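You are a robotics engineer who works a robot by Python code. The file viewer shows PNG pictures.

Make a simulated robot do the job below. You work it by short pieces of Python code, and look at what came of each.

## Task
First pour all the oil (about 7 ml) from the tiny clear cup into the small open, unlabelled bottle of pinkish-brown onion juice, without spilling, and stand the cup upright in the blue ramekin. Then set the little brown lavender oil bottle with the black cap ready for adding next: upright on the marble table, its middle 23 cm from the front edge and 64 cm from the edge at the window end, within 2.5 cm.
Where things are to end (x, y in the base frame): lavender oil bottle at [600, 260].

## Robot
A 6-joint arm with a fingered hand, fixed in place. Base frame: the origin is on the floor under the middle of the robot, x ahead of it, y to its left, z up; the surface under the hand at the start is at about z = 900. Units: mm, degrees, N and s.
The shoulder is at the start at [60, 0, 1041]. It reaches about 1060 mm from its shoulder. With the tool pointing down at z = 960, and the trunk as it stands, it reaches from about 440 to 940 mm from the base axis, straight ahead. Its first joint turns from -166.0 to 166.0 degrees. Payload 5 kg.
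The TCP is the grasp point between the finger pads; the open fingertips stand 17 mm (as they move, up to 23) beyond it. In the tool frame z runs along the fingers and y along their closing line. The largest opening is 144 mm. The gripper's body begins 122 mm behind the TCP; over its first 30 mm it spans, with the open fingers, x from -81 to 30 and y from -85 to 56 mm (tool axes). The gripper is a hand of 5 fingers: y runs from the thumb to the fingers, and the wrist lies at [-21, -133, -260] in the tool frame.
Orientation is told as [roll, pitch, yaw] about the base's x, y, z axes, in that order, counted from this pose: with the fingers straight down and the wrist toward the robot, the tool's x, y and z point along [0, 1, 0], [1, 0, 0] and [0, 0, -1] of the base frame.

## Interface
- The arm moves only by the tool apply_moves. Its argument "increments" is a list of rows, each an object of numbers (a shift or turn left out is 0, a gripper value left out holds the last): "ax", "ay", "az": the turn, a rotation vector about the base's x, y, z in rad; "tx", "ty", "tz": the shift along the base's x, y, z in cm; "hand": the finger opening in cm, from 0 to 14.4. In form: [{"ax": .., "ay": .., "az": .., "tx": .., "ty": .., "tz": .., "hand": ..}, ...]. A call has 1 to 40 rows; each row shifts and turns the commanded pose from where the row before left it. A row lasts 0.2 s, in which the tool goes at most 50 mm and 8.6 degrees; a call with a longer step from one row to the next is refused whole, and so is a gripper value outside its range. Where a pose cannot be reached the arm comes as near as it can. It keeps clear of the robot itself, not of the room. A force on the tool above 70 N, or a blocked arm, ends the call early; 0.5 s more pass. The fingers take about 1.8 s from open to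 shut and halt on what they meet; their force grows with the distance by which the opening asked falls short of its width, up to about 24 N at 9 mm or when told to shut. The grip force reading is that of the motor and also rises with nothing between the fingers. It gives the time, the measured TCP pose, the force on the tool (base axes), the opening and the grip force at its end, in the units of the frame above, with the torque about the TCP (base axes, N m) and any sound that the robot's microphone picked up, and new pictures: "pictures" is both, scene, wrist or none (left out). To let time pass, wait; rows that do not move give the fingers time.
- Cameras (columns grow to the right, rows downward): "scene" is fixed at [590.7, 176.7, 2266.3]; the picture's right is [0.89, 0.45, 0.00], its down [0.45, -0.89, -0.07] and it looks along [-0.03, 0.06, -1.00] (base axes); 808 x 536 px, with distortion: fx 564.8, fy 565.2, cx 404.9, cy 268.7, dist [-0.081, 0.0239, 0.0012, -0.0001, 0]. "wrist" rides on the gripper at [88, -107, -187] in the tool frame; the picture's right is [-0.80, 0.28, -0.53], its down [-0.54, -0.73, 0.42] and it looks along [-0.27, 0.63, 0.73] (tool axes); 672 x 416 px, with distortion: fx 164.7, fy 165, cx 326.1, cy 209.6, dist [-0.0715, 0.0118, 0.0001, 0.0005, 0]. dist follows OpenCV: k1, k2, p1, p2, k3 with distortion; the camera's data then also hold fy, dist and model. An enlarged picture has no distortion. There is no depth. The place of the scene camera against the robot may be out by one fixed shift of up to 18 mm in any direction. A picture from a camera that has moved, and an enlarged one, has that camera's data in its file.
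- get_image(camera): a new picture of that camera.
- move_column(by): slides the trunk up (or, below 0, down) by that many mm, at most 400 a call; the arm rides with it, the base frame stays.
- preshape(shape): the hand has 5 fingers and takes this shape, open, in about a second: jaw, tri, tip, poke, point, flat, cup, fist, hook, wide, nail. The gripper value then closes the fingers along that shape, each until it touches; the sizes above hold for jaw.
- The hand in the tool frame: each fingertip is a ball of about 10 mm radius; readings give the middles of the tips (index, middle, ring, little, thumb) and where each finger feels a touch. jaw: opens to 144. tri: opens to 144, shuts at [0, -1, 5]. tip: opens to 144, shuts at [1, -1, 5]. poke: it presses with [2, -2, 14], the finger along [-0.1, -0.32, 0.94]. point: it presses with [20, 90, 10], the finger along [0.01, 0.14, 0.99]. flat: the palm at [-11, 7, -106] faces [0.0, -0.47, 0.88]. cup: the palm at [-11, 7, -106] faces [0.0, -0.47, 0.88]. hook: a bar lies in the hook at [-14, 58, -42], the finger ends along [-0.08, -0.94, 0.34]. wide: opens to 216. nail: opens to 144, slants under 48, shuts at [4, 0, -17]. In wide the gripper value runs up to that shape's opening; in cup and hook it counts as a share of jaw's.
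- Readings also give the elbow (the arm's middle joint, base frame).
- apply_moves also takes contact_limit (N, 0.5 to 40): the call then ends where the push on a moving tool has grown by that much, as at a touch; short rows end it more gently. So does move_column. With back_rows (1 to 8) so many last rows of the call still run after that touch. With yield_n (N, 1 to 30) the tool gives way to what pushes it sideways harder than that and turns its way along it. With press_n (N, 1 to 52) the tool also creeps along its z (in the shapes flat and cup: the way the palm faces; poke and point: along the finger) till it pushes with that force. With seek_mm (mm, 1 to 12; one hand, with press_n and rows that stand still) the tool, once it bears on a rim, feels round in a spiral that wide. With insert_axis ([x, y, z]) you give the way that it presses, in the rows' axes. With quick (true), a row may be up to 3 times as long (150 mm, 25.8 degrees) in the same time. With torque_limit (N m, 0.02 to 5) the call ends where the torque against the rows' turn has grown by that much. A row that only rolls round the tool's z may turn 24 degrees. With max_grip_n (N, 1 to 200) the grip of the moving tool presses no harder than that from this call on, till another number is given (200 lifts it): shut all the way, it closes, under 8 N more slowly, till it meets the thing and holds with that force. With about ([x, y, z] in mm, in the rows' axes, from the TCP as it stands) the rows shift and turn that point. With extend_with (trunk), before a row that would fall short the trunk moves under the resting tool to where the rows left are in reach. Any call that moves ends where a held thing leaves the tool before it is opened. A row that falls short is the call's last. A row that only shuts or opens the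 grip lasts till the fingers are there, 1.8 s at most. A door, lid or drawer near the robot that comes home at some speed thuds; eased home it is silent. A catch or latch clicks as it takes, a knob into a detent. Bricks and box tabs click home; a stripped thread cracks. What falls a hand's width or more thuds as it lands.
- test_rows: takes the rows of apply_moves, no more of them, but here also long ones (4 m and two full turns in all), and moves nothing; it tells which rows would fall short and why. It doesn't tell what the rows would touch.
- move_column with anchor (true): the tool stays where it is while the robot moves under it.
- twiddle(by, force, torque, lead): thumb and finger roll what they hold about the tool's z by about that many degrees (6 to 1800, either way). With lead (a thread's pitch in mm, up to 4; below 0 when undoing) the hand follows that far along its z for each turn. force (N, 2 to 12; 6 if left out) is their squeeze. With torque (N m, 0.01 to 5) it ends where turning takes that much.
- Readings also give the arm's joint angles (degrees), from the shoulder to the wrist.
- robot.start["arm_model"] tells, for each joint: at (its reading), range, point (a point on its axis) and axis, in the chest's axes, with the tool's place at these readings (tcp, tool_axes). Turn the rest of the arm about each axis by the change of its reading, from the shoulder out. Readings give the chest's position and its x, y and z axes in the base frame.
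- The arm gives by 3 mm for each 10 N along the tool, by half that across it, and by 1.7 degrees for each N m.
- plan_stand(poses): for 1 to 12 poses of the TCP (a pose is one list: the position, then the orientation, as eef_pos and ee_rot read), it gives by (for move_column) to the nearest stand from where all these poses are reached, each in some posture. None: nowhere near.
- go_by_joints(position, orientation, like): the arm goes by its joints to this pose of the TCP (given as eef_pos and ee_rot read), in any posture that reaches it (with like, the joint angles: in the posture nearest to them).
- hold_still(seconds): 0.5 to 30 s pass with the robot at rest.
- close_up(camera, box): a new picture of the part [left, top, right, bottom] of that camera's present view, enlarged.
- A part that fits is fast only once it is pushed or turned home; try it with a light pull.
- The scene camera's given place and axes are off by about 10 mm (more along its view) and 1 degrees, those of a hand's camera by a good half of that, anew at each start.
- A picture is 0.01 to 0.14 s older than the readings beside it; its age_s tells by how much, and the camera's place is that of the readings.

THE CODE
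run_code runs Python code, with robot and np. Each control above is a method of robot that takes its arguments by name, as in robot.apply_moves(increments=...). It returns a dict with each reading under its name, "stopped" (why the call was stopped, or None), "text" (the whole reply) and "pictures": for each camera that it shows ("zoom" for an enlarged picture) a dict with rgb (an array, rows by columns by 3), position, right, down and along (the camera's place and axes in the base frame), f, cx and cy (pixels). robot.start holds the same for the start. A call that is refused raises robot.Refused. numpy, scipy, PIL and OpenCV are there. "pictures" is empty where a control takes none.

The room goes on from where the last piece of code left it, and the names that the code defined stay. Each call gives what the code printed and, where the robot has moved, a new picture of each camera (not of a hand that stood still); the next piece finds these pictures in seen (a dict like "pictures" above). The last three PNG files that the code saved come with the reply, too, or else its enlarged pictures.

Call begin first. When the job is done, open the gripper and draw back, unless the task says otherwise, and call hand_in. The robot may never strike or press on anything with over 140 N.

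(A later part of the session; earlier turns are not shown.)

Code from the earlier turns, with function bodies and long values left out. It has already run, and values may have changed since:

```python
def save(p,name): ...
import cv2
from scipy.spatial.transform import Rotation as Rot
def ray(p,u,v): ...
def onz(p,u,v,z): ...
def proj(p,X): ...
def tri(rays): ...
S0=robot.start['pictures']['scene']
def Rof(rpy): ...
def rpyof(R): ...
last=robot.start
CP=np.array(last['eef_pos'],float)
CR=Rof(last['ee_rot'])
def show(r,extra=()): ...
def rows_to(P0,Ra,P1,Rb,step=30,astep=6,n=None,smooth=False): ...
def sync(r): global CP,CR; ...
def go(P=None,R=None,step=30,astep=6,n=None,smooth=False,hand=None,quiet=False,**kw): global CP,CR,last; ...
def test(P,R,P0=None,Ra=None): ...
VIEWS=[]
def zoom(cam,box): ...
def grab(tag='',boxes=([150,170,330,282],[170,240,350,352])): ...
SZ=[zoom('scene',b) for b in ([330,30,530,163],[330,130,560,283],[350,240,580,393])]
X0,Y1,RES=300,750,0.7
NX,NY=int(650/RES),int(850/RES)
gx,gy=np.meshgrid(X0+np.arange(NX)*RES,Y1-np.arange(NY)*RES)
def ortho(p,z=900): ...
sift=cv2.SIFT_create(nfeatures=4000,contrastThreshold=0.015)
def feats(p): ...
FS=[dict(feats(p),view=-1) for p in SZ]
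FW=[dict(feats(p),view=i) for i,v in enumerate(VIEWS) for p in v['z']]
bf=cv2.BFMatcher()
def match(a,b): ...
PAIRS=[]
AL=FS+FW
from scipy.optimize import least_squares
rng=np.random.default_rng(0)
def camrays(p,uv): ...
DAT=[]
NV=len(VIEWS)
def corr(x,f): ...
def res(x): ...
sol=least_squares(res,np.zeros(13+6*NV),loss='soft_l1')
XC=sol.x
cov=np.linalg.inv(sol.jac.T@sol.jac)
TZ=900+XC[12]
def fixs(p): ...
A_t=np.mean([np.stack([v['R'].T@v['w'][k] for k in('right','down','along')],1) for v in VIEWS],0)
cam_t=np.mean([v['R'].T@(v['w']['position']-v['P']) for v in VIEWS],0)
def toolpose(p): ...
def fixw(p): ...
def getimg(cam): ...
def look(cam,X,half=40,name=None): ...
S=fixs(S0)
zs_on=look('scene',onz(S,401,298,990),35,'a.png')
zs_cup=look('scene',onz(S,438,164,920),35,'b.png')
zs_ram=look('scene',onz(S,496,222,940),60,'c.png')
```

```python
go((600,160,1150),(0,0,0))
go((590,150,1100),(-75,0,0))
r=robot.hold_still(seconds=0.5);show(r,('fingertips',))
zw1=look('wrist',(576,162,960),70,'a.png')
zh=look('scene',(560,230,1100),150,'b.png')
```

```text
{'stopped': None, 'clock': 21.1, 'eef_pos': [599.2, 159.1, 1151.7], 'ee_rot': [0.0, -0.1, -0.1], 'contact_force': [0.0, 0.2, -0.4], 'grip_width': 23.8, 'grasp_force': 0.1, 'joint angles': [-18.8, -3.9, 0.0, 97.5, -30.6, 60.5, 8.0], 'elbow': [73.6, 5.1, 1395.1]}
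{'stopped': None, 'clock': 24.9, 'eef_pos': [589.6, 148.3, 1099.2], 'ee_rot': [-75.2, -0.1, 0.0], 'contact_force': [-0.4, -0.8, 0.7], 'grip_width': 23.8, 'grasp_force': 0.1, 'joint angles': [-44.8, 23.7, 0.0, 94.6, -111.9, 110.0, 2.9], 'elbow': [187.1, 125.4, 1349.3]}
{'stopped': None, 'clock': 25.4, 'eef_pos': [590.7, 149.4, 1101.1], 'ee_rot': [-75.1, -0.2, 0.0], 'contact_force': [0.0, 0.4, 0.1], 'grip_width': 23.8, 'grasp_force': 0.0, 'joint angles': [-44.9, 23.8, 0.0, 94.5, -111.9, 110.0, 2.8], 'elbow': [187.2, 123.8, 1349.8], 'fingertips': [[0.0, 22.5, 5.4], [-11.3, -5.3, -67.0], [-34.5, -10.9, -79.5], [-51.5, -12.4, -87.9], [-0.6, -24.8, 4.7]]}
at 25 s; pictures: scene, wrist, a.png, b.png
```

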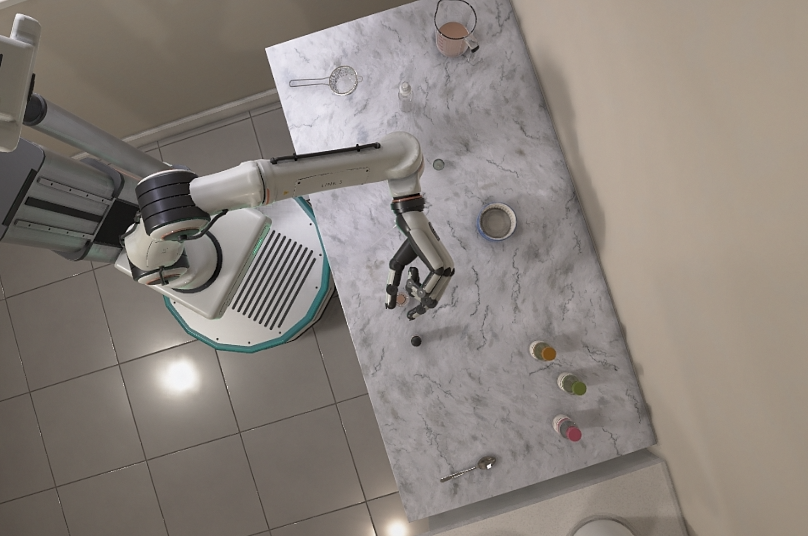

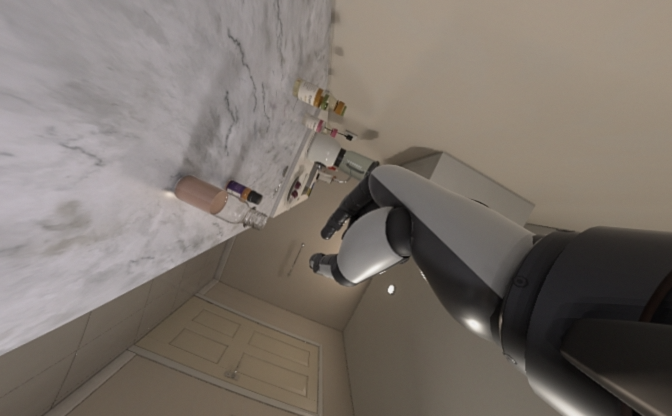

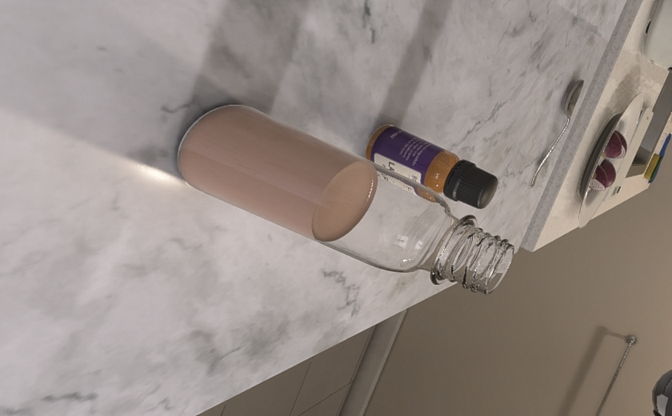

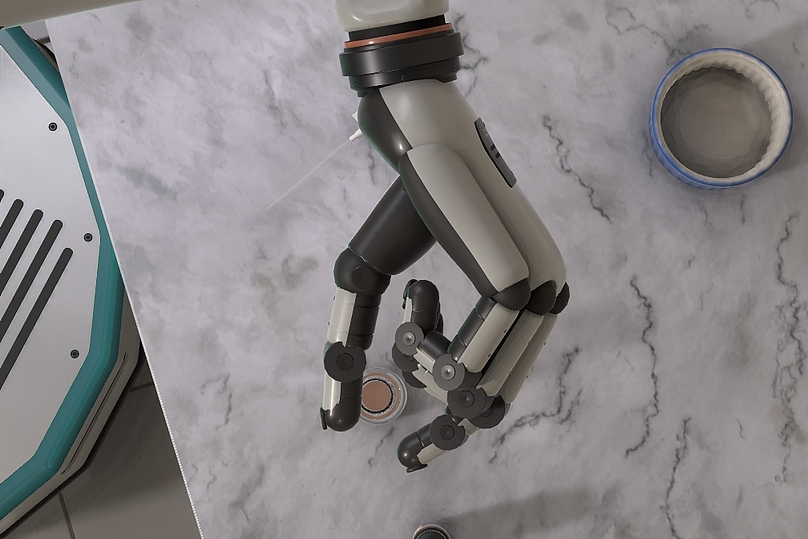

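```python
def rect(p,O,ex,ey,xr,yr,s=5,grid=10,name=None):
    xs=np.arange(xr[0],xr[1],1/s);ys=np.arange(yr[1],yr[0],-1/s)
    a,b=np.meshgrid(xs,ys)
    X=np.array(O)[None]+a.ravel()[:,None]*np.array(ex)+b.ravel()[:,None]*np.array(ey)
    uv=proj(p,X).astype(np.float32).reshape(len(ys),len(xs),2)
    im=cv2.remap(p['rgb'],uv[...,0],uv[...,1],cv2.INTER_CUBIC).copy()
    if grid:
        ov=im.copy()
        for g in np.arange(np.ceil(xr[0]/grid)*grid,xr[1],grid):
            u=int(round((g-xr[0])*s));cv2.line(ov,(u,0),(u,im.shape[0]),(0,255,0) if g==0 else (255,255,0),1);cv2.putText(im,'%d'%g,(u+2,12),0,0.38,(255,0,0),1);cv2.putText(ov,'%d'%g,(u+2,12),0,0.38,(255,0,0),1)
        for g in np.arange(np.ceil(yr[0]/grid)*grid,yr[1],grid):
            u=int(round((yr[1]-g)*s));cv2.line(ov,(0,u),(im.shape[1],u),(0,255,0) if g==0 else (255,255,0),1);cv2.putText(im,'%d'%g,(2,u-2),0,0.38,(255,0,0),1);cv2.putText(ov,'%d'%g,(2,u-2),0,0.38,(255,0,0),1)
        im=cv2.addWeighted(im,0.72,ov,0.28,0)
    if name: save(im,name)
    return im
def side(p,X,xr,yr,**kw):
    d=np.array(X,float)-p['position'];d[2]=0;d/=np.linalg.norm(d)
    ex=np.cross(d,[0,0,1]);return rect(p,(X[0],X[1],TZ),ex,(0,0,1),xr,yr,**kw)
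side(zw1,(576,162,0),(-35,35),(-10,125),s=6,name='a.png')
go((590,120,1110),(-90,0,0))
r=robot.hold_still(seconds=0.5);P=np.array(r['eef_pos']);R=Rof(r['ee_rot'])
zh=look('scene',P-40*R[:,2],85)
rect(zh,P,R[:,1],-R[:,2],(-80,80),(-25,110),s=5,name='b.png')
```

```text
{'stopped': None, 'clock': 26.7, 'eef_pos': [589.1, 119.8, 1109.2], 'ee_rot': [-89.8, -0.1, -0.1], 'contact_force': [0.4, 0.0, 0.6], 'grip_width': 23.8, 'grasp_force': 0.0, 'joint angles': [-43.7, 26.3, 0.0, 99.4, -125.5, 117.5, -3.4], 'elbow': [199.2, 131.4, 1341.0]}
at 27 s; pictures: scene, wrist, a.png, b.png
```

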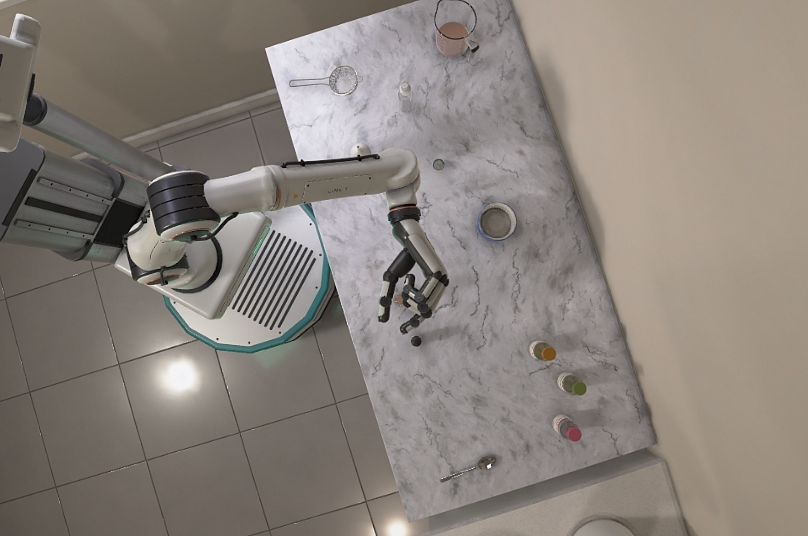

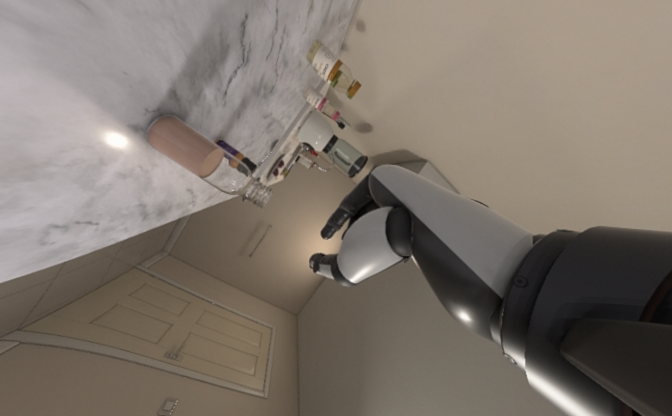

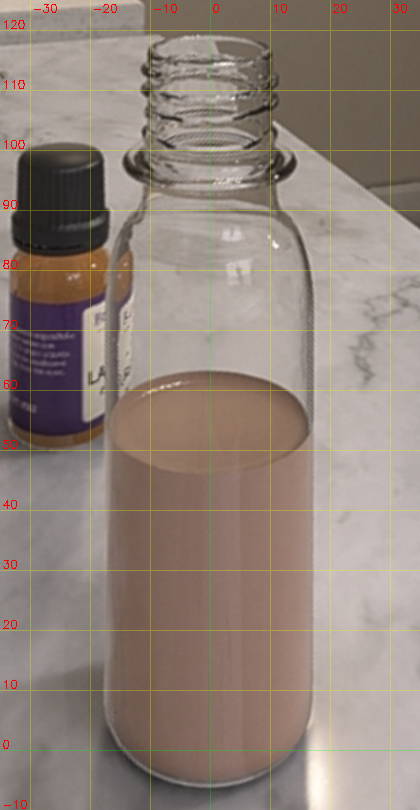

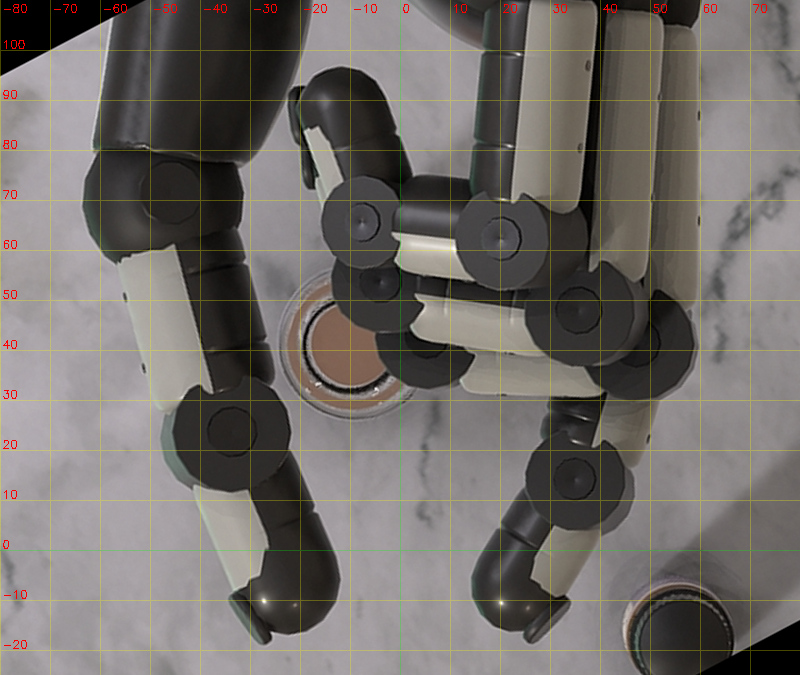

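```python
zw2=look('wrist',(576,162,1005),25)
go((590,200,1130),(0,0,0))
go((560,430,1060),(-20,0,10))
r=robot.hold_still(seconds=0.5)
zr1=look('wrist',(687,417,920),60)
zc1=look('wrist',(505,480,910),30)
side(zr1,(687,417,0),(-60,60),(-40,100),s=5,name='a.png')
save(zr1,'b.png');save(zc1,'c.png')
```

```text
{'stopped': None, 'clock': 30.6, 'eef_pos': [590.0, 199.2, 1131.6], 'ee_rot': [-0.1, 0.1, -0.1], 'contact_force': [0.2, -0.1, -0.2], 'grip_width': 23.8, 'grasp_force': 0.0, 'joint angles': [-24.0, -2.9, 0.0, 98.9, -34.5, 59.6, 15.6], 'elbow': [80.6, 9.0, 1397.3]}
{'stopped': None, 'clock': 32.9, 'eef_pos': [560.0, 429.7, 1061.4], 'ee_rot': [-20.2, 0.2, 9.8], 'contact_force': [1.2, -0.2, -0.3], 'grip_width': 23.8, 'grasp_force': 0.0, 'joint angles': [-53.1, 24.4, 0.0, 75.7, -64.3, 80.3, 25.7], 'elbow': [168.9, 143.9, 1346.9]}
at 33 s; pictures: scene, wrist, a.png, b.png, c.png
```

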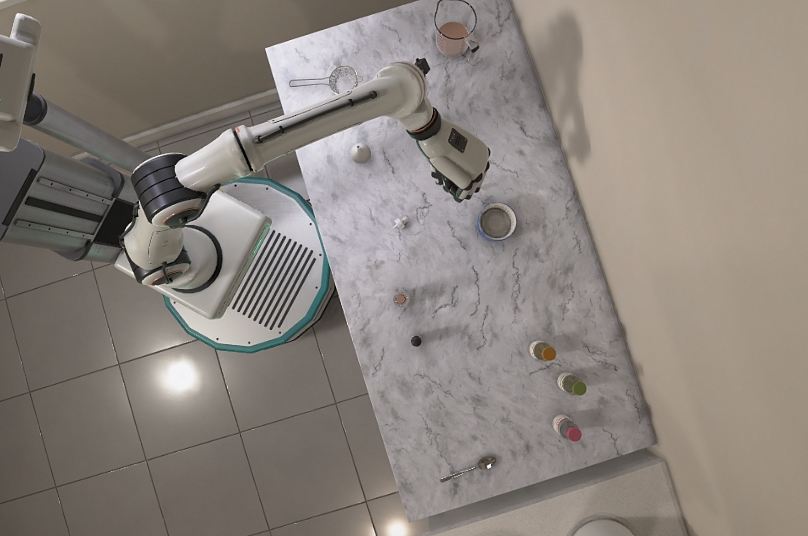

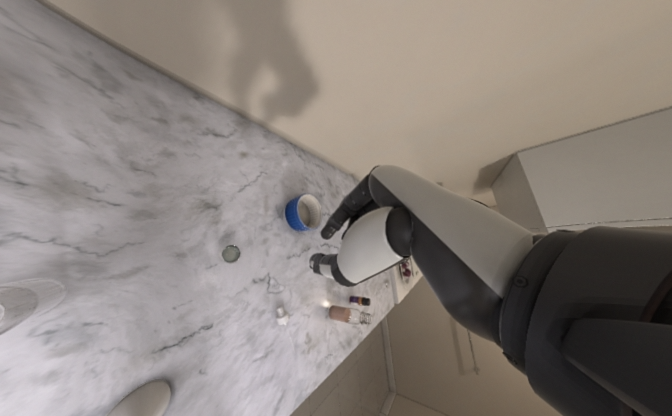

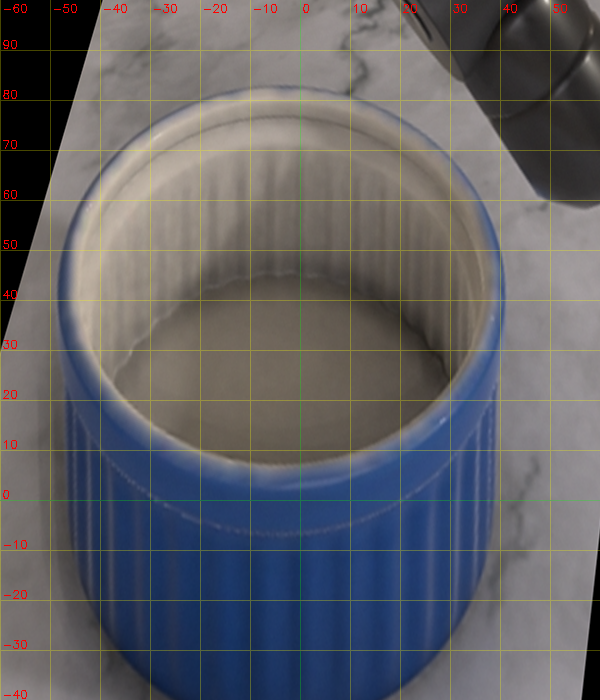

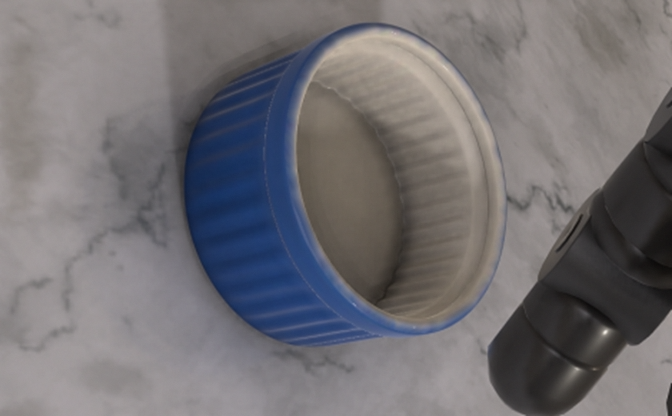

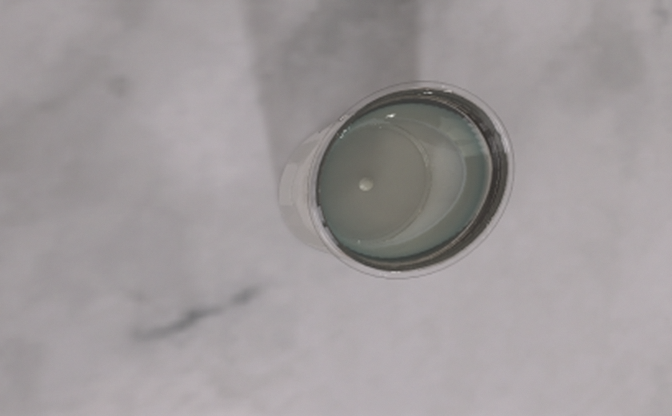

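```python
def fitcirc(obs,x0):
    def f(x):
        o=[]
        for p,pts in obs:
            for u,v in pts:
                X=onz(p,u,v,x[2]);o.append(np.hypot(X[0]-x[0],X[1]-x[1])-x[3])
        return o
    s=least_squares(f,x0);return s.x.round(2),np.abs(s.fun).max().round(2)
print('ram rim outer',fitcirc([(zs_ram,[(415,65),(620,265),(215,262),(560,122),(565,402),(275,120)]),(zr1,[(372,22),(507,200),(470,80),(470,305),(420,334)])],[687,417,945,45]))
print('ram rim inner',fitcirc([(zs_ram,[(239,265),(400,438),(290,390),(420,84),(600,265)]),(zr1,[(296,140),(330,255),(390,315),(320,60),(488,200)])],[687,417,945,40]))
print('ram floor',fitcirc([(zs_ram,[(400,120),(562,280),(515,170),(290,160),(520,395)]),(zr1,[(330,88),(375,130),(402,200),(398,260),(380,300)])],[687,417,905,35]))
print('cup rim outer',fitcirc([(zs_cup,[(413,182),(510,278),(317,278),(413,375),(345,209),(482,209)]),(zc1,[(430,81),(515,165),(395,279),(308,195),(345,112),(480,247)])],[505,480,922,13]))
print('cup bottom dot',tri([ray(zs_cup,407,309),ray(zc1,365,184)]))
print('cup base',fitcirc([(zs_cup,[(407,385),(360,368),(452,370)]),(zc1,[(278,195),(295,148),(300,240)])],[505,480,900,10]))
print('oil',fitcirc([(zs_cup,[(412,208),(489,285),(336,285)]),(zc1,[(420,102),(490,170),(395,258),(465,232)])],[505,480,918,11]))
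print('mouth inner',onz(zs_on,400,288,1016),np.linalg.norm(onz(zs_on,336,288,1016)-onz(zs_on,464,288,1016)),np.linalg.norm(onz(zs_on,324,288,1016)-onz(zs_on,476,288,1016)))
side(zw2,(576,162,0),(-20,20),(90,130),s=15,grid=5,name='a.png')
side(zc1,(505,480,0),(-22,22),(-25,55),s=10,grid=5,name='b.png')
```

```text
ram rim outer (array([689.65, 419.81, 947.16,  44.36]), np.float64(2.0))
ram rim inner (array([689.92, 419.67, 944.62,  39.5 ]), np.float64(1.98))
ram floor (array([689.92, 419.76, 909.74,  37.47]), np.float64(0.42))
cup rim outer (array([508.42, 478.52, 927.5 ,  15.07]), np.float64(0.73))
cup bottom dot (array([508.42975735, 478.39485317, 907.5988879 ]), [np.float64(0.7785910474898786), np.float64(0.7785910474899757)])
cup base (array([508.72, 478.42, 903.36,  11.17]), np.float64(0.63))
oil (array([508.55, 478.33, 925.6 ,  11.84]), np.float64(0.73))
mouth inner [ 577.37360267  159.68811665 1016.        ] 18.28987002337737 21.71922085061154
at 33 s; pictures: a.png, b.png
```

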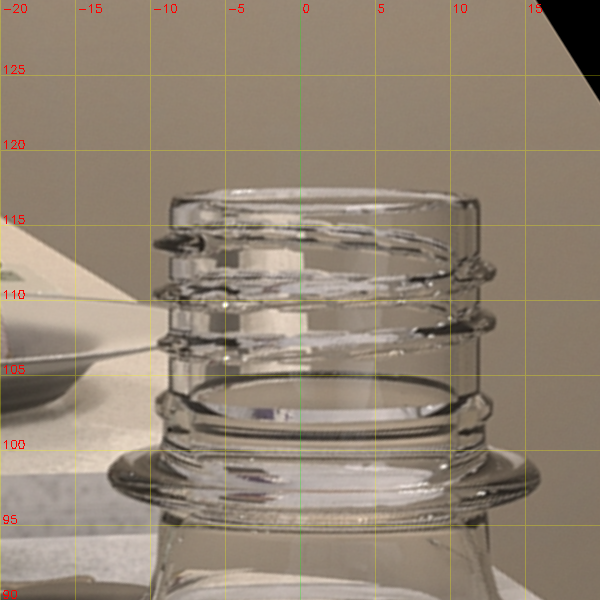

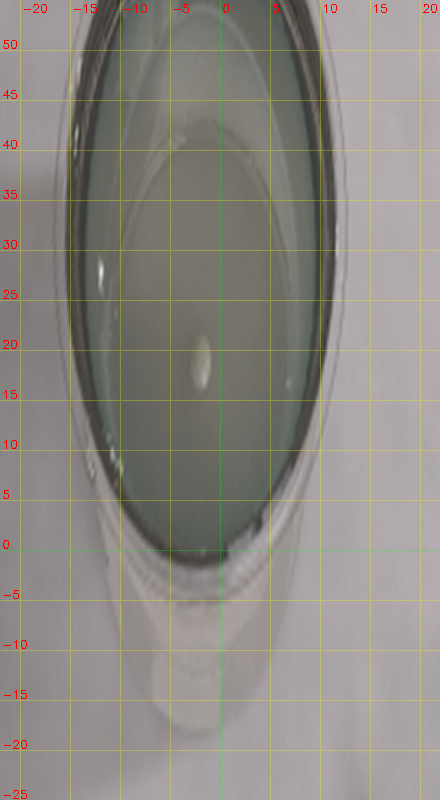

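```python
for P,R in [((580,340,1040),(-65,0,60)),((600,350,1040),(-65,0,45)),((600,330,1040),(-65,0,30))]:
    Rm=Rof(R);print(P,R,'cam',(np.array(P)+Rm@cam_t).round(),'wrist',(np.array(P)+Rm@[-21,-133,-260]).round(),test(P,R)[:200])
z=look('scene',(350,480,930),150,'a.png')
```

```text
(580, 340, 1040) (-65, 0, 60) cam [ 348.  350. 1041.] wrist [ 317.  338. 1169.] every row is in reach
fingertips at the last pose, as now bent (base frame): [[596.0, 357.0, 1038.0], [529.0, 364.0, 1079.0], [526.0, 360.0, 1105.0], [524.0, 359.0, 1123.0], [572.0, 316.0, 1038.0]]
(600, 350, 1040) (-65, 0, 45) cam [ 378.  420. 1041.] wrist [ 346.  416. 1169.] every row is in reach
fingertips at the last pose, as now bent (base frame): [[620.0, 362.0, 1038.0], [557.0, 386.0, 1079.0], [553.0, 383.0, 1105.0], [550.0, 382.0, 1123.0], [586.0, 329.0, 1038.0]]
(600, 330, 1040) (-65, 0, 30) cam [ 404.  455. 1041.] wrist [ 371.  460. 1169.] every row is in reach
fingertips at the last pose, as now bent (base frame): [[622.0, 336.0, 1038.0], [568.0, 376.0, 1079.0], [563.0, 374.0, 1105.0], [561.0, 374.0, 1123.0], [581.0, 313.0, 1038.0]]
at 33 s; pictures: scene, wrist, a.png
```

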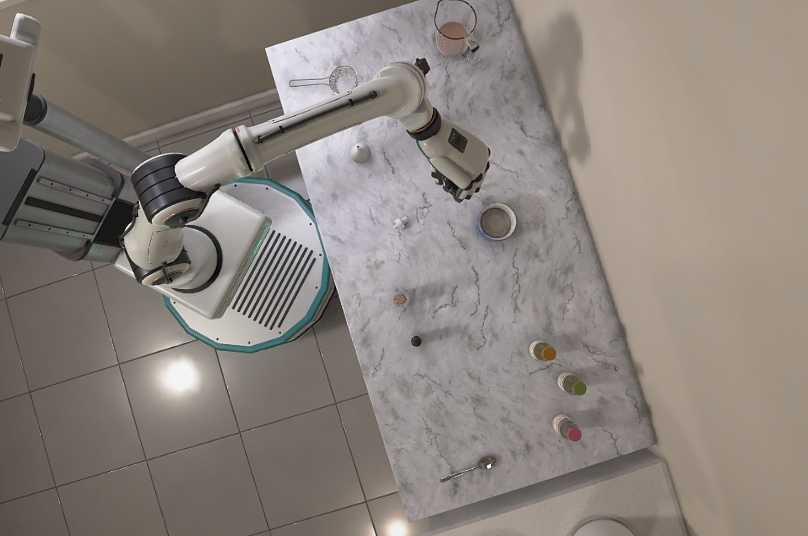

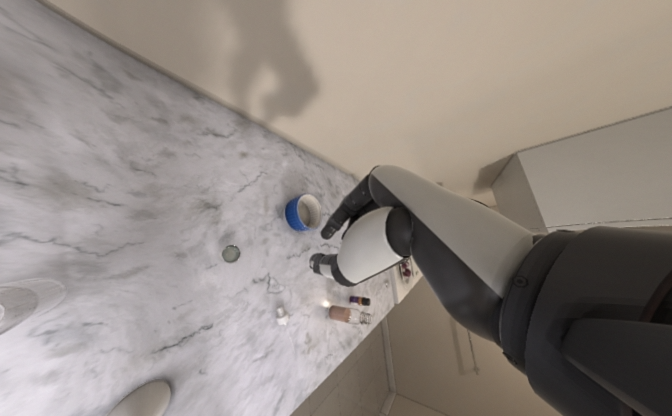

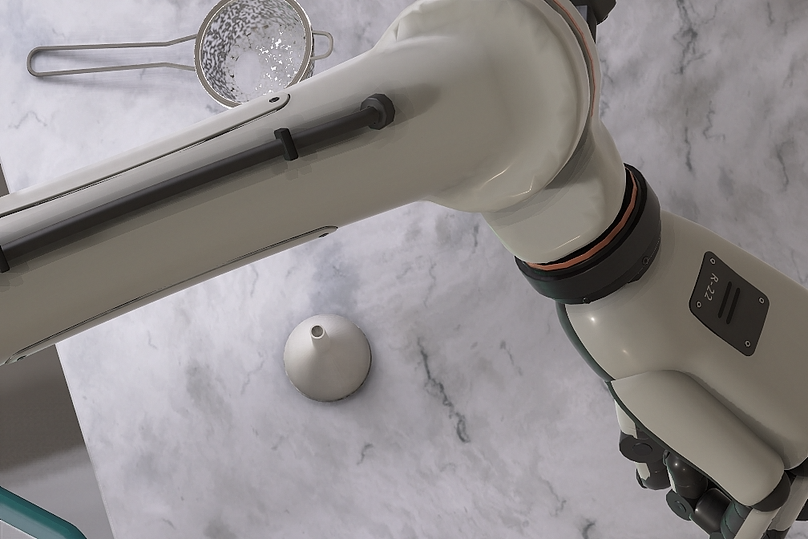

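```python
go((600,330,1100),(-72,0,55))
print('cam',(CP+CR@cam_t).round())
go((610,325,1010),(-72,0,55),contact_limit=8)
r=robot.hold_still(seconds=0.5)
zc2=look('wrist',(508.5,478.4,913),25)
zr2=look('wrist',(690,420,925),55)
print(zc2['position'])
side(zc2,(508.5,478.4,0),(-22,22),(-8,40),s=15,grid=5,name='a.png')
side(zr2,(690,420,0),(-60,60),(-20,70),s=6,name='b.png')
```

```text
{'stopped': None, 'clock': 36.1, 'eef_pos': [598.1, 331.4, 1098.7], 'ee_rot': [-71.9, -0.4, 55.0], 'contact_force': [1.9, 0.3, 0.1], 'grip_width': 23.8, 'grasp_force': 0.1, 'joint angles': [-53.4, 6.3, 0.0, 116.2, -115.3, 57.2, 27.5], 'elbow': [105.5, 62.8, 1388.0]}
cam [ 371.  360. 1076.]
{'stopped': None, 'clock': 40.2, 'eef_pos': [608.8, 325.3, 1008.5], 'ee_rot': [-71.9, -0.4, 54.9], 'contact_force': [0.5, -0.5, 1.0], 'grip_width': 23.8, 'grasp_force': 0.0, 'joint angles': [-52.1, 15.0, 0.0, 120.0, -127.0, 60.1, 42.4], 'elbow': [143.6, 101.3, 1372.0]}
[375.70332989 353.32309667 986.21513119]
at 41 s; pictures: scene, wrist, a.png, b.png
```

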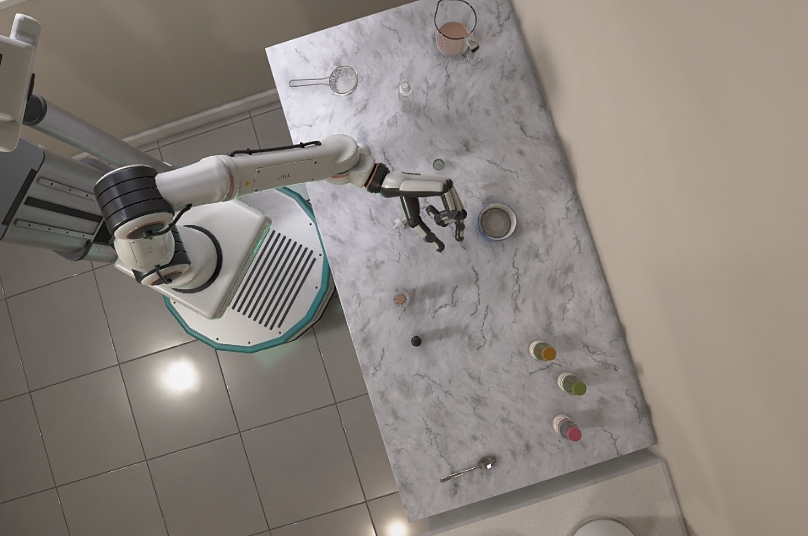

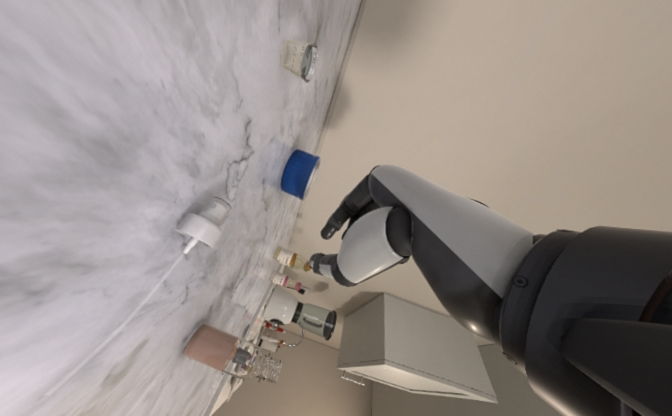

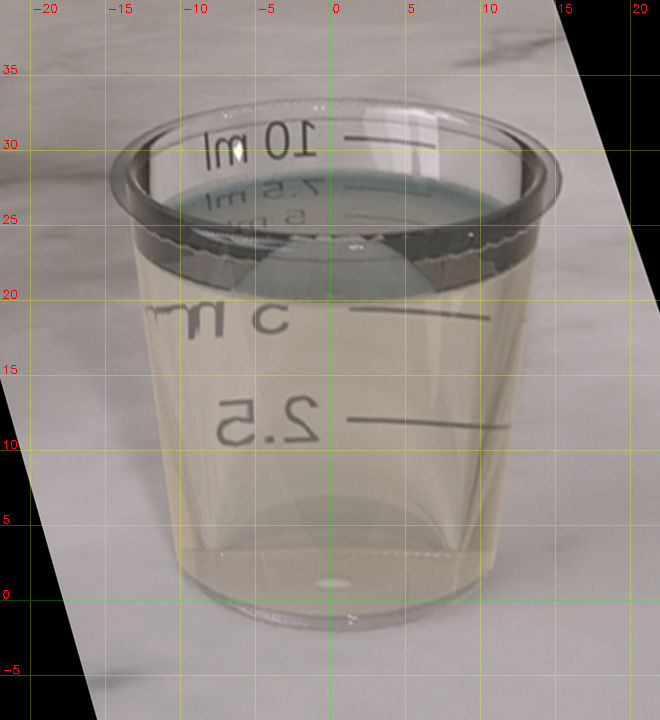

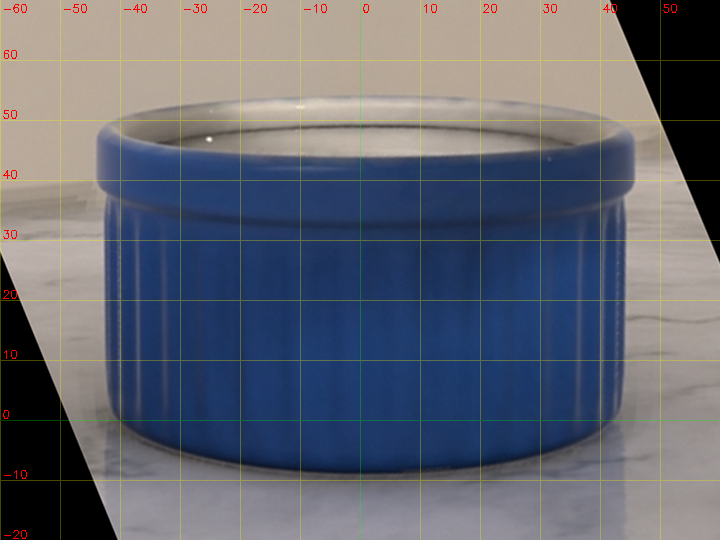

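```python
go((610,325,1110),(-72,0,55),quiet=True)
go((590,200,1130),(0,0,0),quiet=True)
def follow(poses,**kw):
    global CP,CR,last
    rows=[];P0,Ra=CP,CR
    for P,R in poses:
        rows+=rows_to(P0,Ra,P,R,n=1);P0,Ra=P,R
    last=robot.apply_moves(increments=rows,**kw)
    if last['stopped']:
        sync(last);print('STOPPED',last['text'])
    else: CP,CR=np.array(P0),Ra
    return last
MOUTH=np.array([577.4,160.0,1016.2])
G=30
Rg=Rof((G,0,0))
PIN=np.array([-0.3,-1.1,5.0])
LIP_t=PIN+Rg.T@np.array([0,15,8.])
def hlip(th): return np.interp(th,[0,10,17,22,30,40,50,65,90,120],[32,24,17,14,10,7.5,6,5,4.5,4.5])
def pourpose(th,dz=0,off=(0,0,0)):
    R=Rot.from_euler('x',-th,degrees=True).as_matrix()@Rg
    L=MOUTH+np.array([0,-3,hlip(th)+dz])+off
    return L-R@LIP_t,R
def liperr(r,th,dz=0):
    P,R=pourpose(th,dz)
    return (np.array(r['eef_pos'])+Rof(r['ee_rot'])@LIP_t-(P+R@LIP_t)).round(1)
go(*pourpose(0,25),smooth=True)
prev=0
for th in (10,17,24,32,40,50,60,75,90,110):
    r=follow([pourpose(t,25) for t in np.linspace(prev,th,int(th-prev)+1)[1:]]);prev=th
    e1=liperr(r,th,25);t1=r['clock']
    r=robot.hold_still(seconds=0.5)
    print(th,t1,e1,liperr(r,th,25),r['ee_rot'],r['chest position'])
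```

```text
{'stopped': None, 'clock': 48.2, 'eef_pos': [578.7, 141.5, 1068.3], 'ee_rot': [29.8, 0.4, -0.2], 'contact_force': [-1.1, -0.2, -0.5], 'grip_width': 23.8, 'grasp_force': 0.0, 'joint angles': [1.0, -8.2, 0.0, 119.4, 32.1, 42.5, -29.5], 'elbow': [47.8, 0.1, 1398.7]}
10 50.5 [ 0.1 -0.2 -0.4] [ 0.2 -0.2 -0.5] [20.2, 0.2, -0.5] [0.6, -0.1, 1039.3]
17 52.7 [0.8 1.2 0.1] [ 0.7  1.3 -0.1] [13.0, 0.1, -0.1] [0.6, -0.1, 1039.3]
24 54.9 [-0.6  1.9 -1. ] [-0.4  1.7 -1. ] [6.0, 0.3, -0.3] [0.6, -0.0, 1039.3]
32 57.3 [ 1.8  0.7 -1.5] [ 1.7  0.5 -1.4] [-2.0, 0.0, -0.4] [0.6, -0.0, 1039.3]
40 59.6 [ 0.6  1.  -1.6] [ 0.4  1.  -1.8] [-10.1, 0.1, -0.1] [0.7, 0.1, 1039.3]
50 63.0 [-0.6  1.  -0.9] [-0.6  1.  -1.1] [-19.8, -0.1, -0.3] [0.7, 0.2, 1039.3]
60 66.0 [-0.1  1.2 -0.1] [0.2 1.  0. ] [-29.9, -0.3, -0.4] [0.4, 2.3, 1040.2]
75 69.7 [-0.3  1.3 -0.4] [-0.5  1.1 -0.5] [-45.0, -0.2, -0.4] [0.5, 2.5, 1040.2]
90 73.5 [ 0.8  0.9 -1. ] [ 0.9  0.7 -0.9] [-60.1, -0.1, -0.3] [0.6, 2.7, 1040.2]
110 78.5 [ 0.6  1.8 -3. ] [ 0.6  1.8 -2.9] [-80.0, -0.1, 0.0] [0.6, 2.9, 1040.2]
at 79 s; pictures: scene, wrist
```

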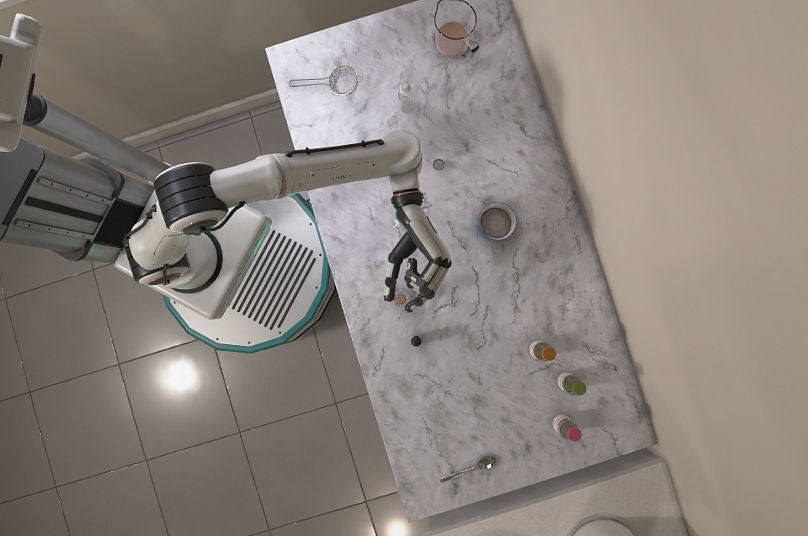

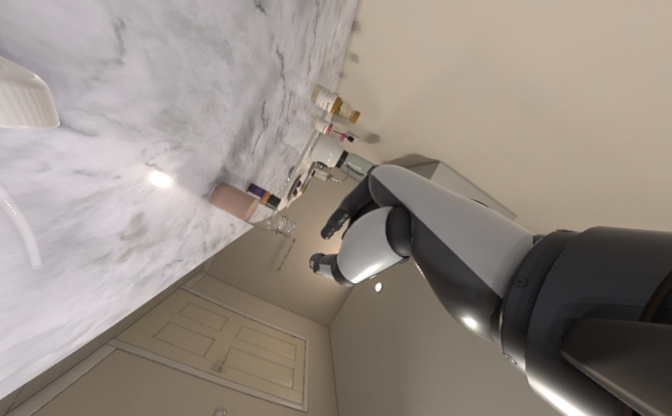

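```python
def circ3(p,im,C,r,n=(0,0,1),col=(0,255,0)):
    n=np.array(n,float);a=np.cross(n,[1,0.01,0]);a/=np.linalg.norm(a);b=np.cross(n,a)
    t=np.linspace(0,2*np.pi,49)[:-1]
    for u,v in proj(p,np.array(C)+r*(np.cos(t)[:,None]*a+np.sin(t)[:,None]*b)):
        cv2.circle(im,(int(round(u)),int(round(v))),1,col,-1)
def balls(p,im,r):
    P=np.array(r['eef_pos']);R=Rof(r['ee_rot'])
    for i in (0,4):
        C=P+R@np.array(r['fingertips'][i]);d=C-p['position'];circ3(p,im,C,10,d/np.linalg.norm(d),(255,0,0))
P=np.array(r['eef_pos'])
z=look('scene',P,45);im=z['rgb'].copy();balls(z,im,r);circ3(z,im,MOUTH,8.75);save(im,'a.png')
z=look('wrist',P-[0,0,15],45);im=z['rgb'].copy();balls(z,im,r);circ3(z,im,MOUTH,10.4);save(im,'b.png')
go(CP+[0,0,60],quiet=True)
go((560,220,1120),(0,0,0),quiet=True)
CUP=np.array([508.5,478.4,900.3])
Pg=CUP+[0,0,19]-Rg@PIN
go(Pg+[0,0,130],Rg,hand=46,quiet=True)
go(Pg+[0,0,40],Rg,smooth=True)
r=robot.hold_still(seconds=0.5);show(r,('fingertips',))
z=look('wrist',CUP+[0,0,35],50);im=z['rgb'].copy();balls(z,im,r);circ3(z,im,CUP+[0,0,27.2],15);save(im,'c.png')
```

```text
{'stopped': None, 'clock': 86.6, 'eef_pos': [509.0, 478.9, 962.0], 'ee_rot': [30.2, 0.3, -0.2], 'contact_force': [0.7, 0.3, -0.3], 'grip_width': 43.9, 'grasp_force': 0.1, 'joint angles': [-46.1, 9.6, 0.0, 115.6, -47.6, 14.8, 92.2], 'elbow': [129.3, 67.9, 1381.8]}
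{'stopped': None, 'clock': 87.1, 'eef_pos': [509.0, 478.7, 962.1], 'ee_rot': [29.9, 0.3, -0.1], 'contact_force': [0.4, -0.6, -0.1], 'grip_width': 43.9, 'grasp_force': 0.1, 'joint angles': [-46.1, 9.6, 0.0, 115.6, -47.8, 15.0, 92.3], 'elbow': [129.3, 67.9, 1381.8], 'fingertips': [[0.6, 32.8, 6.2], [-11.3, -5.3, -67.0], [-34.5, -10.9, -79.5], [-51.5, -12.4, -87.9], [0.2, -34.4, 4.2]]}
at 87 s; pictures: scene, wrist, a.png, b.png, c.png
```

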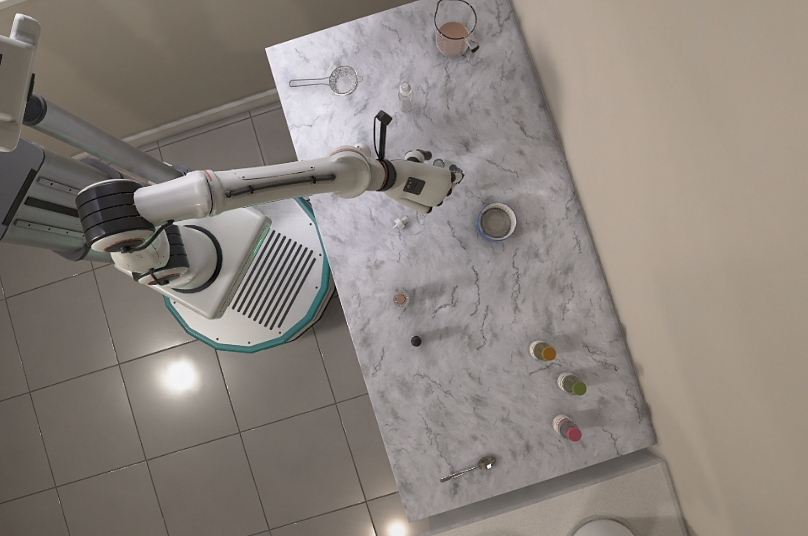

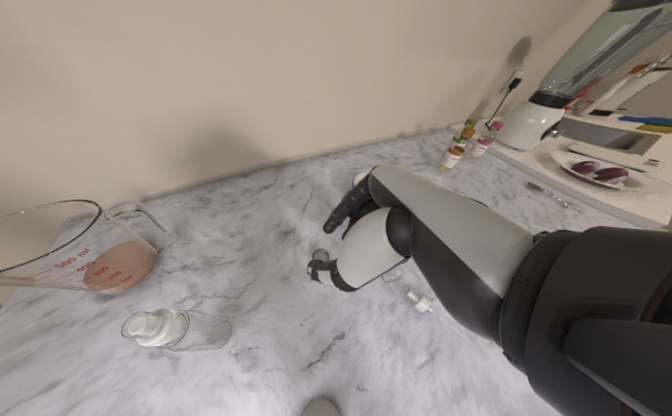

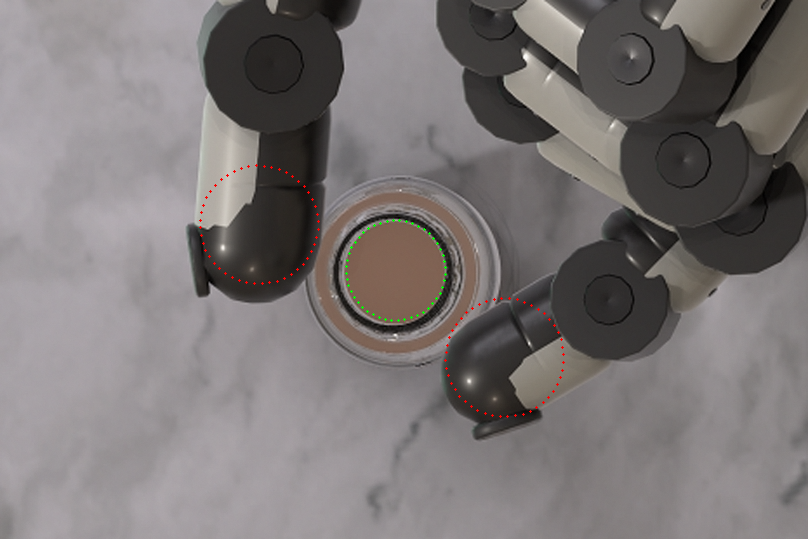

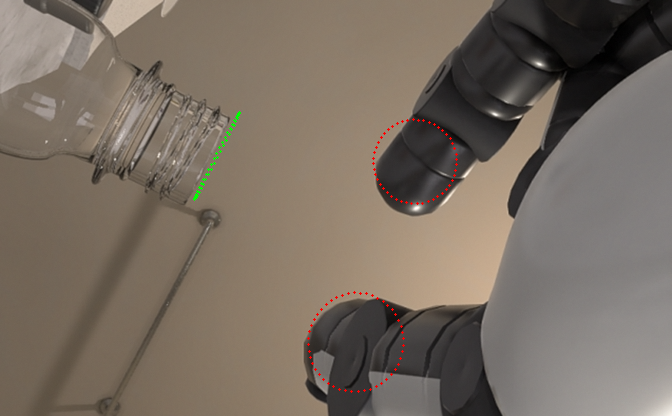

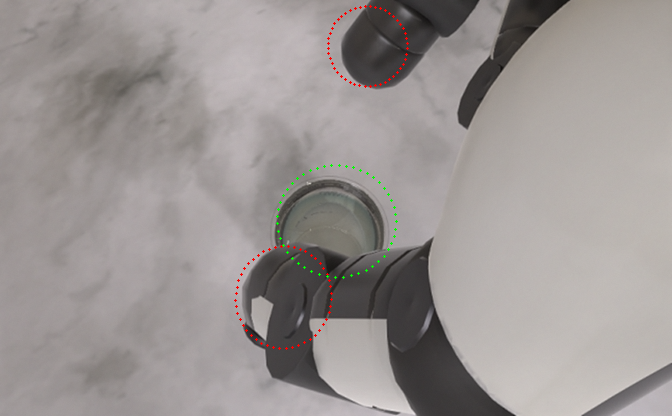

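```python
z=look('scene',CUP+[0,0,40],45);im=z['rgb'].copy();balls(z,im,r);circ3(z,im,CUP+[0,0,27.2],15);save(im,'a.png')
MAP=[]
for f in FS:
    q=fixs(f['p']);d=camrays(q,f['uv']);W=q['position']+d*((TZ-q['position'][2])/d[:,2])[:,None]
    MAP.append(dict(W=W,d=f['d']))
def refine(boxes=([170,170,350,282],[170,240,350,352]),verbose=True):
    obs=[]
    for b in boxes:
        z=fixw(zoom('wrist',b));f=feats(z)
        for m in MAP:
            g=match(f,m)
            if g is not None: obs.append((z,camrays(z,f['uv'][g[:,0]]),m['W'][g[:,1]]))
    P=z['P']
    def rs(e):
        Q=Rot.from_rotvec(np.radians(e[3:])).as_matrix();o=P+e[:3]+Q@(z['position']-P);out=[]
        for _,d,W in obs:
            dd=d@Q.T;out.append((o+dd*((TZ-o[2])/dd[:,2])[:,None]-W)[:,:2].ravel())
        return np.concatenate(out+[e[:3]/3,e[3:]/0.5])
    s=least_squares(rs,np.zeros(6),loss='soft_l1')
    if verbose: print('n',sum(len(o[1]) for o in obs),'tool err',s.x.round(2),'rms',np.sqrt(np.mean(s.fun**2)).round(2))
    return s.x
e=refine()
```

```text
n 698 tool err [ 0.92 -0.94  0.82 -0.04 -0.01  0.03] rms 0.25
at 87 s; pictures: a.png
```

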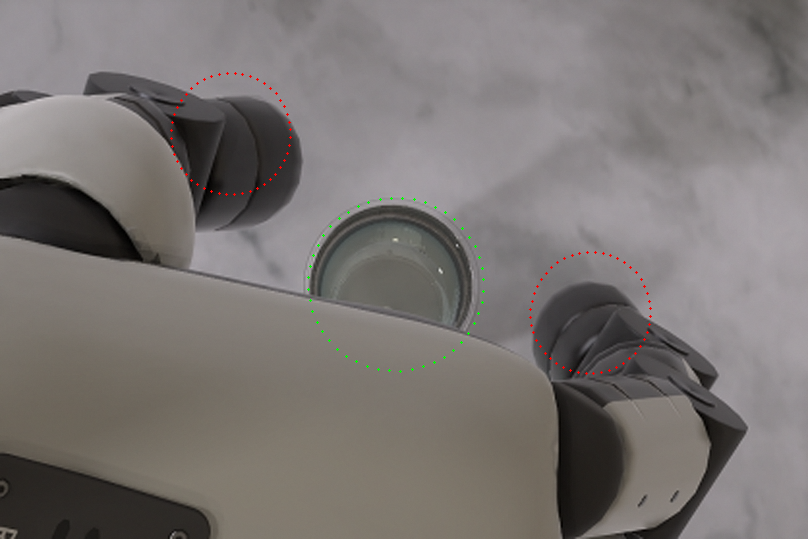

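```python
Pg2=Pg+[-2.3,3.5,0]
go(Pg2+[0,0,24],Rg,step=6)
r=robot.hold_still(seconds=0.5);show(r,('fingertips',))
z=look('scene',CUP+[0,0,35],45);im=z['rgb'].copy();balls(z,im,r);circ3(z,im,CUP+[0,0,27.2],15);save(im,'a.png');zA=z
z=look('wrist',CUP+[0,0,30],45);im=z['rgb'].copy();balls(z,im,r);circ3(z,im,CUP+[0,0,27.2],15);save(im,'b.png');zB=z
e=refine()
```

```text
{'stopped': None, 'clock': 88.2, 'eef_pos': [507.7, 480.8, 946.4], 'ee_rot': [29.9, 0.3, 0.0], 'contact_force': [0.2, 0.1, 0.1], 'grip_width': 43.9, 'grasp_force': 0.0, 'joint angles': [-46.5, 11.2, 0.0, 116.2, -55.5, 13.6, 101.2], 'elbow': [134.1, 78.0, 1381.8]}
{'stopped': None, 'clock': 88.7, 'eef_pos': [507.7, 480.8, 946.6], 'ee_rot': [29.9, 0.3, -0.1], 'contact_force': [-0.6, 0.2, 1.2], 'grip_width': 43.9, 'grasp_force': 0.1, 'joint angles': [-46.5, 11.1, 0.0, 116.2, -55.5, 13.6, 101.1], 'elbow': [131.1, 78.2, 1383.4], 'fingertips': [[0.6, 32.8, 6.2], [-11.3, -5.3, -67.0], [-34.5, -10.9, -79.5], [-51.5, -12.4, -87.9], [0.2, -34.4, 4.2]]}
n 617 tool err [ 0.83 -2.25  0.41 -0.01 -0.02  0.  ] rms 0.27
at 89 s; pictures: scene, wrist, a.png, b.png
```

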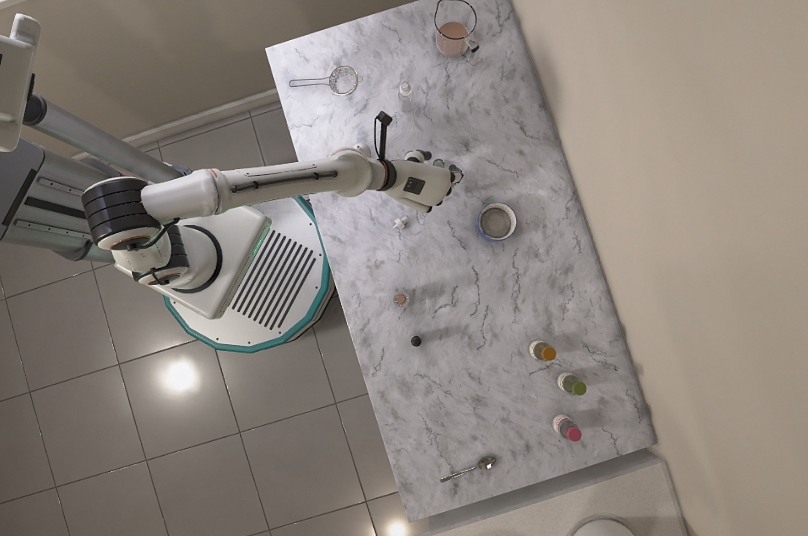

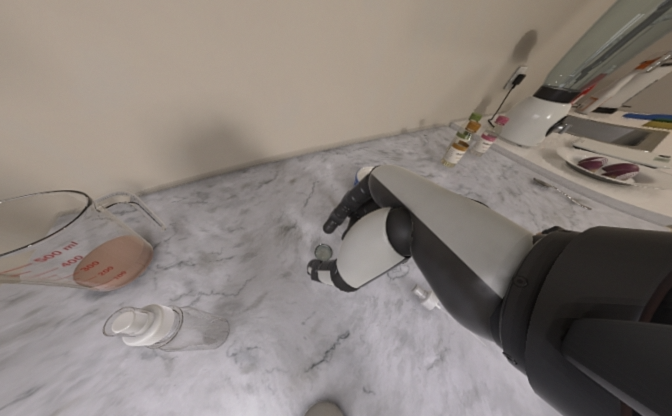

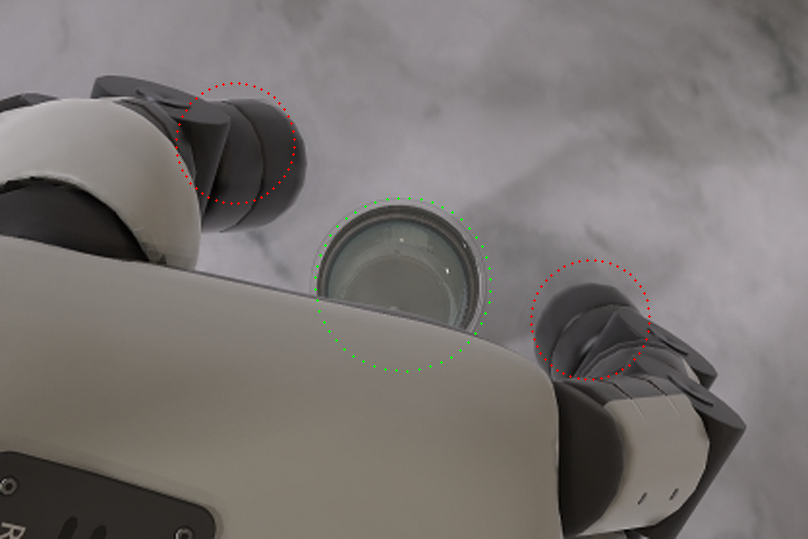

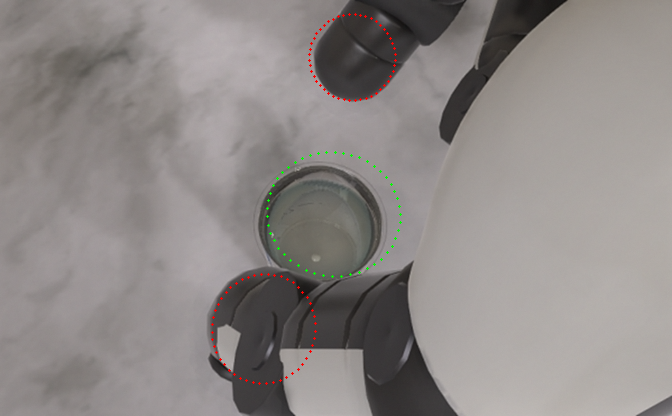

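```python
print(r['eef_pos'],r['ee_rot'],zB['P'].round(1),rpyof(zB['R']).round(2))
for i in range(4):
    r=robot.hold_still(seconds=0.5);w=getimg('wrist')
    print(r['eef_pos'],r['ee_rot'],w['P'].round(1),rpyof(w['R']).round(2),r['joint angles'],r['chest position'])
for v in VIEWS:
    print((v['R'].T@(v['w']['position']-v['P'])).round(1),(v['R'].T@(v['z'][0]['position']-v['P'])).round(1),np.degrees(Rot.from_matrix(toolpose(v['w'])[1]@v['R'].T).as_rotvec()).round(2))
```

```text
[507.7, 480.8, 946.6] [29.9, 0.3, -0.1] [507.8 481.7 947. ] [30.    0.24 -0.14]
[507.7, 480.8, 946.6] [29.9, 0.3, -0.1] [507.8 481.7 947. ] [30.    0.24 -0.14] [-46.5, 11.1, 0.0, 116.2, -55.5, 13.6, 101.1] [0.3, 2.8, 1040.2]
[507.7, 480.8, 946.6] [29.9, 0.3, -0.1] [507.8 481.7 947. ] [30.    0.25 -0.14] [-46.5, 11.1, 0.0, 116.2, -55.5, 13.6, 101.1] [0.3, 2.8, 1040.2]
[507.7, 480.8, 946.6] [29.9, 0.3, -0.1] [507.8 481.7 947. ] [30.    0.25 -0.14] [-46.5, 11.1, 0.0, 116.2, -55.5, 13.6, 101.1] [0.3, 2.8, 1040.2]
[507.7, 480.8, 946.6] [29.9, 0.3, -0.1] [507.8 481.7 947. ] [30.    0.25 -0.14] [-46.5, 11.1, 0.0, 116.2, -55.5, 13.6, 101.1] [0.3, 2.8, 1040.2]
[  87.9 -106.5 -186.4] [  87.9 -106.5 -186.4] [-0.13  0.03 -0.09]
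[  87.  -107.9 -187.2] [  87.  -107.9 -187.2] [-0.14 -0.01  0.1 ]
[  86.1 -107.5 -187.8] [  86.1 -107.5 -187.8] [0.01 0.14 0.05]
[  87.  -107.5 -186.7] [  87.  -107.5 -186.7] [-0.05 -0.04 -0.03]
[  86.8 -106.6 -189.7] [  86.8 -106.6 -189.7] [ 0.15 -0.06 -0.04]
[  86.1 -107.3 -187.1] [  86.1 -107.3 -187.1] [ 0.03 -0.18 -0.09]
[  85.6 -107.7 -186.8] [  85.6 -107.7 -186.8] [0.03 0.07 0.02]
at 91 s; pictures: scene, wrist
```

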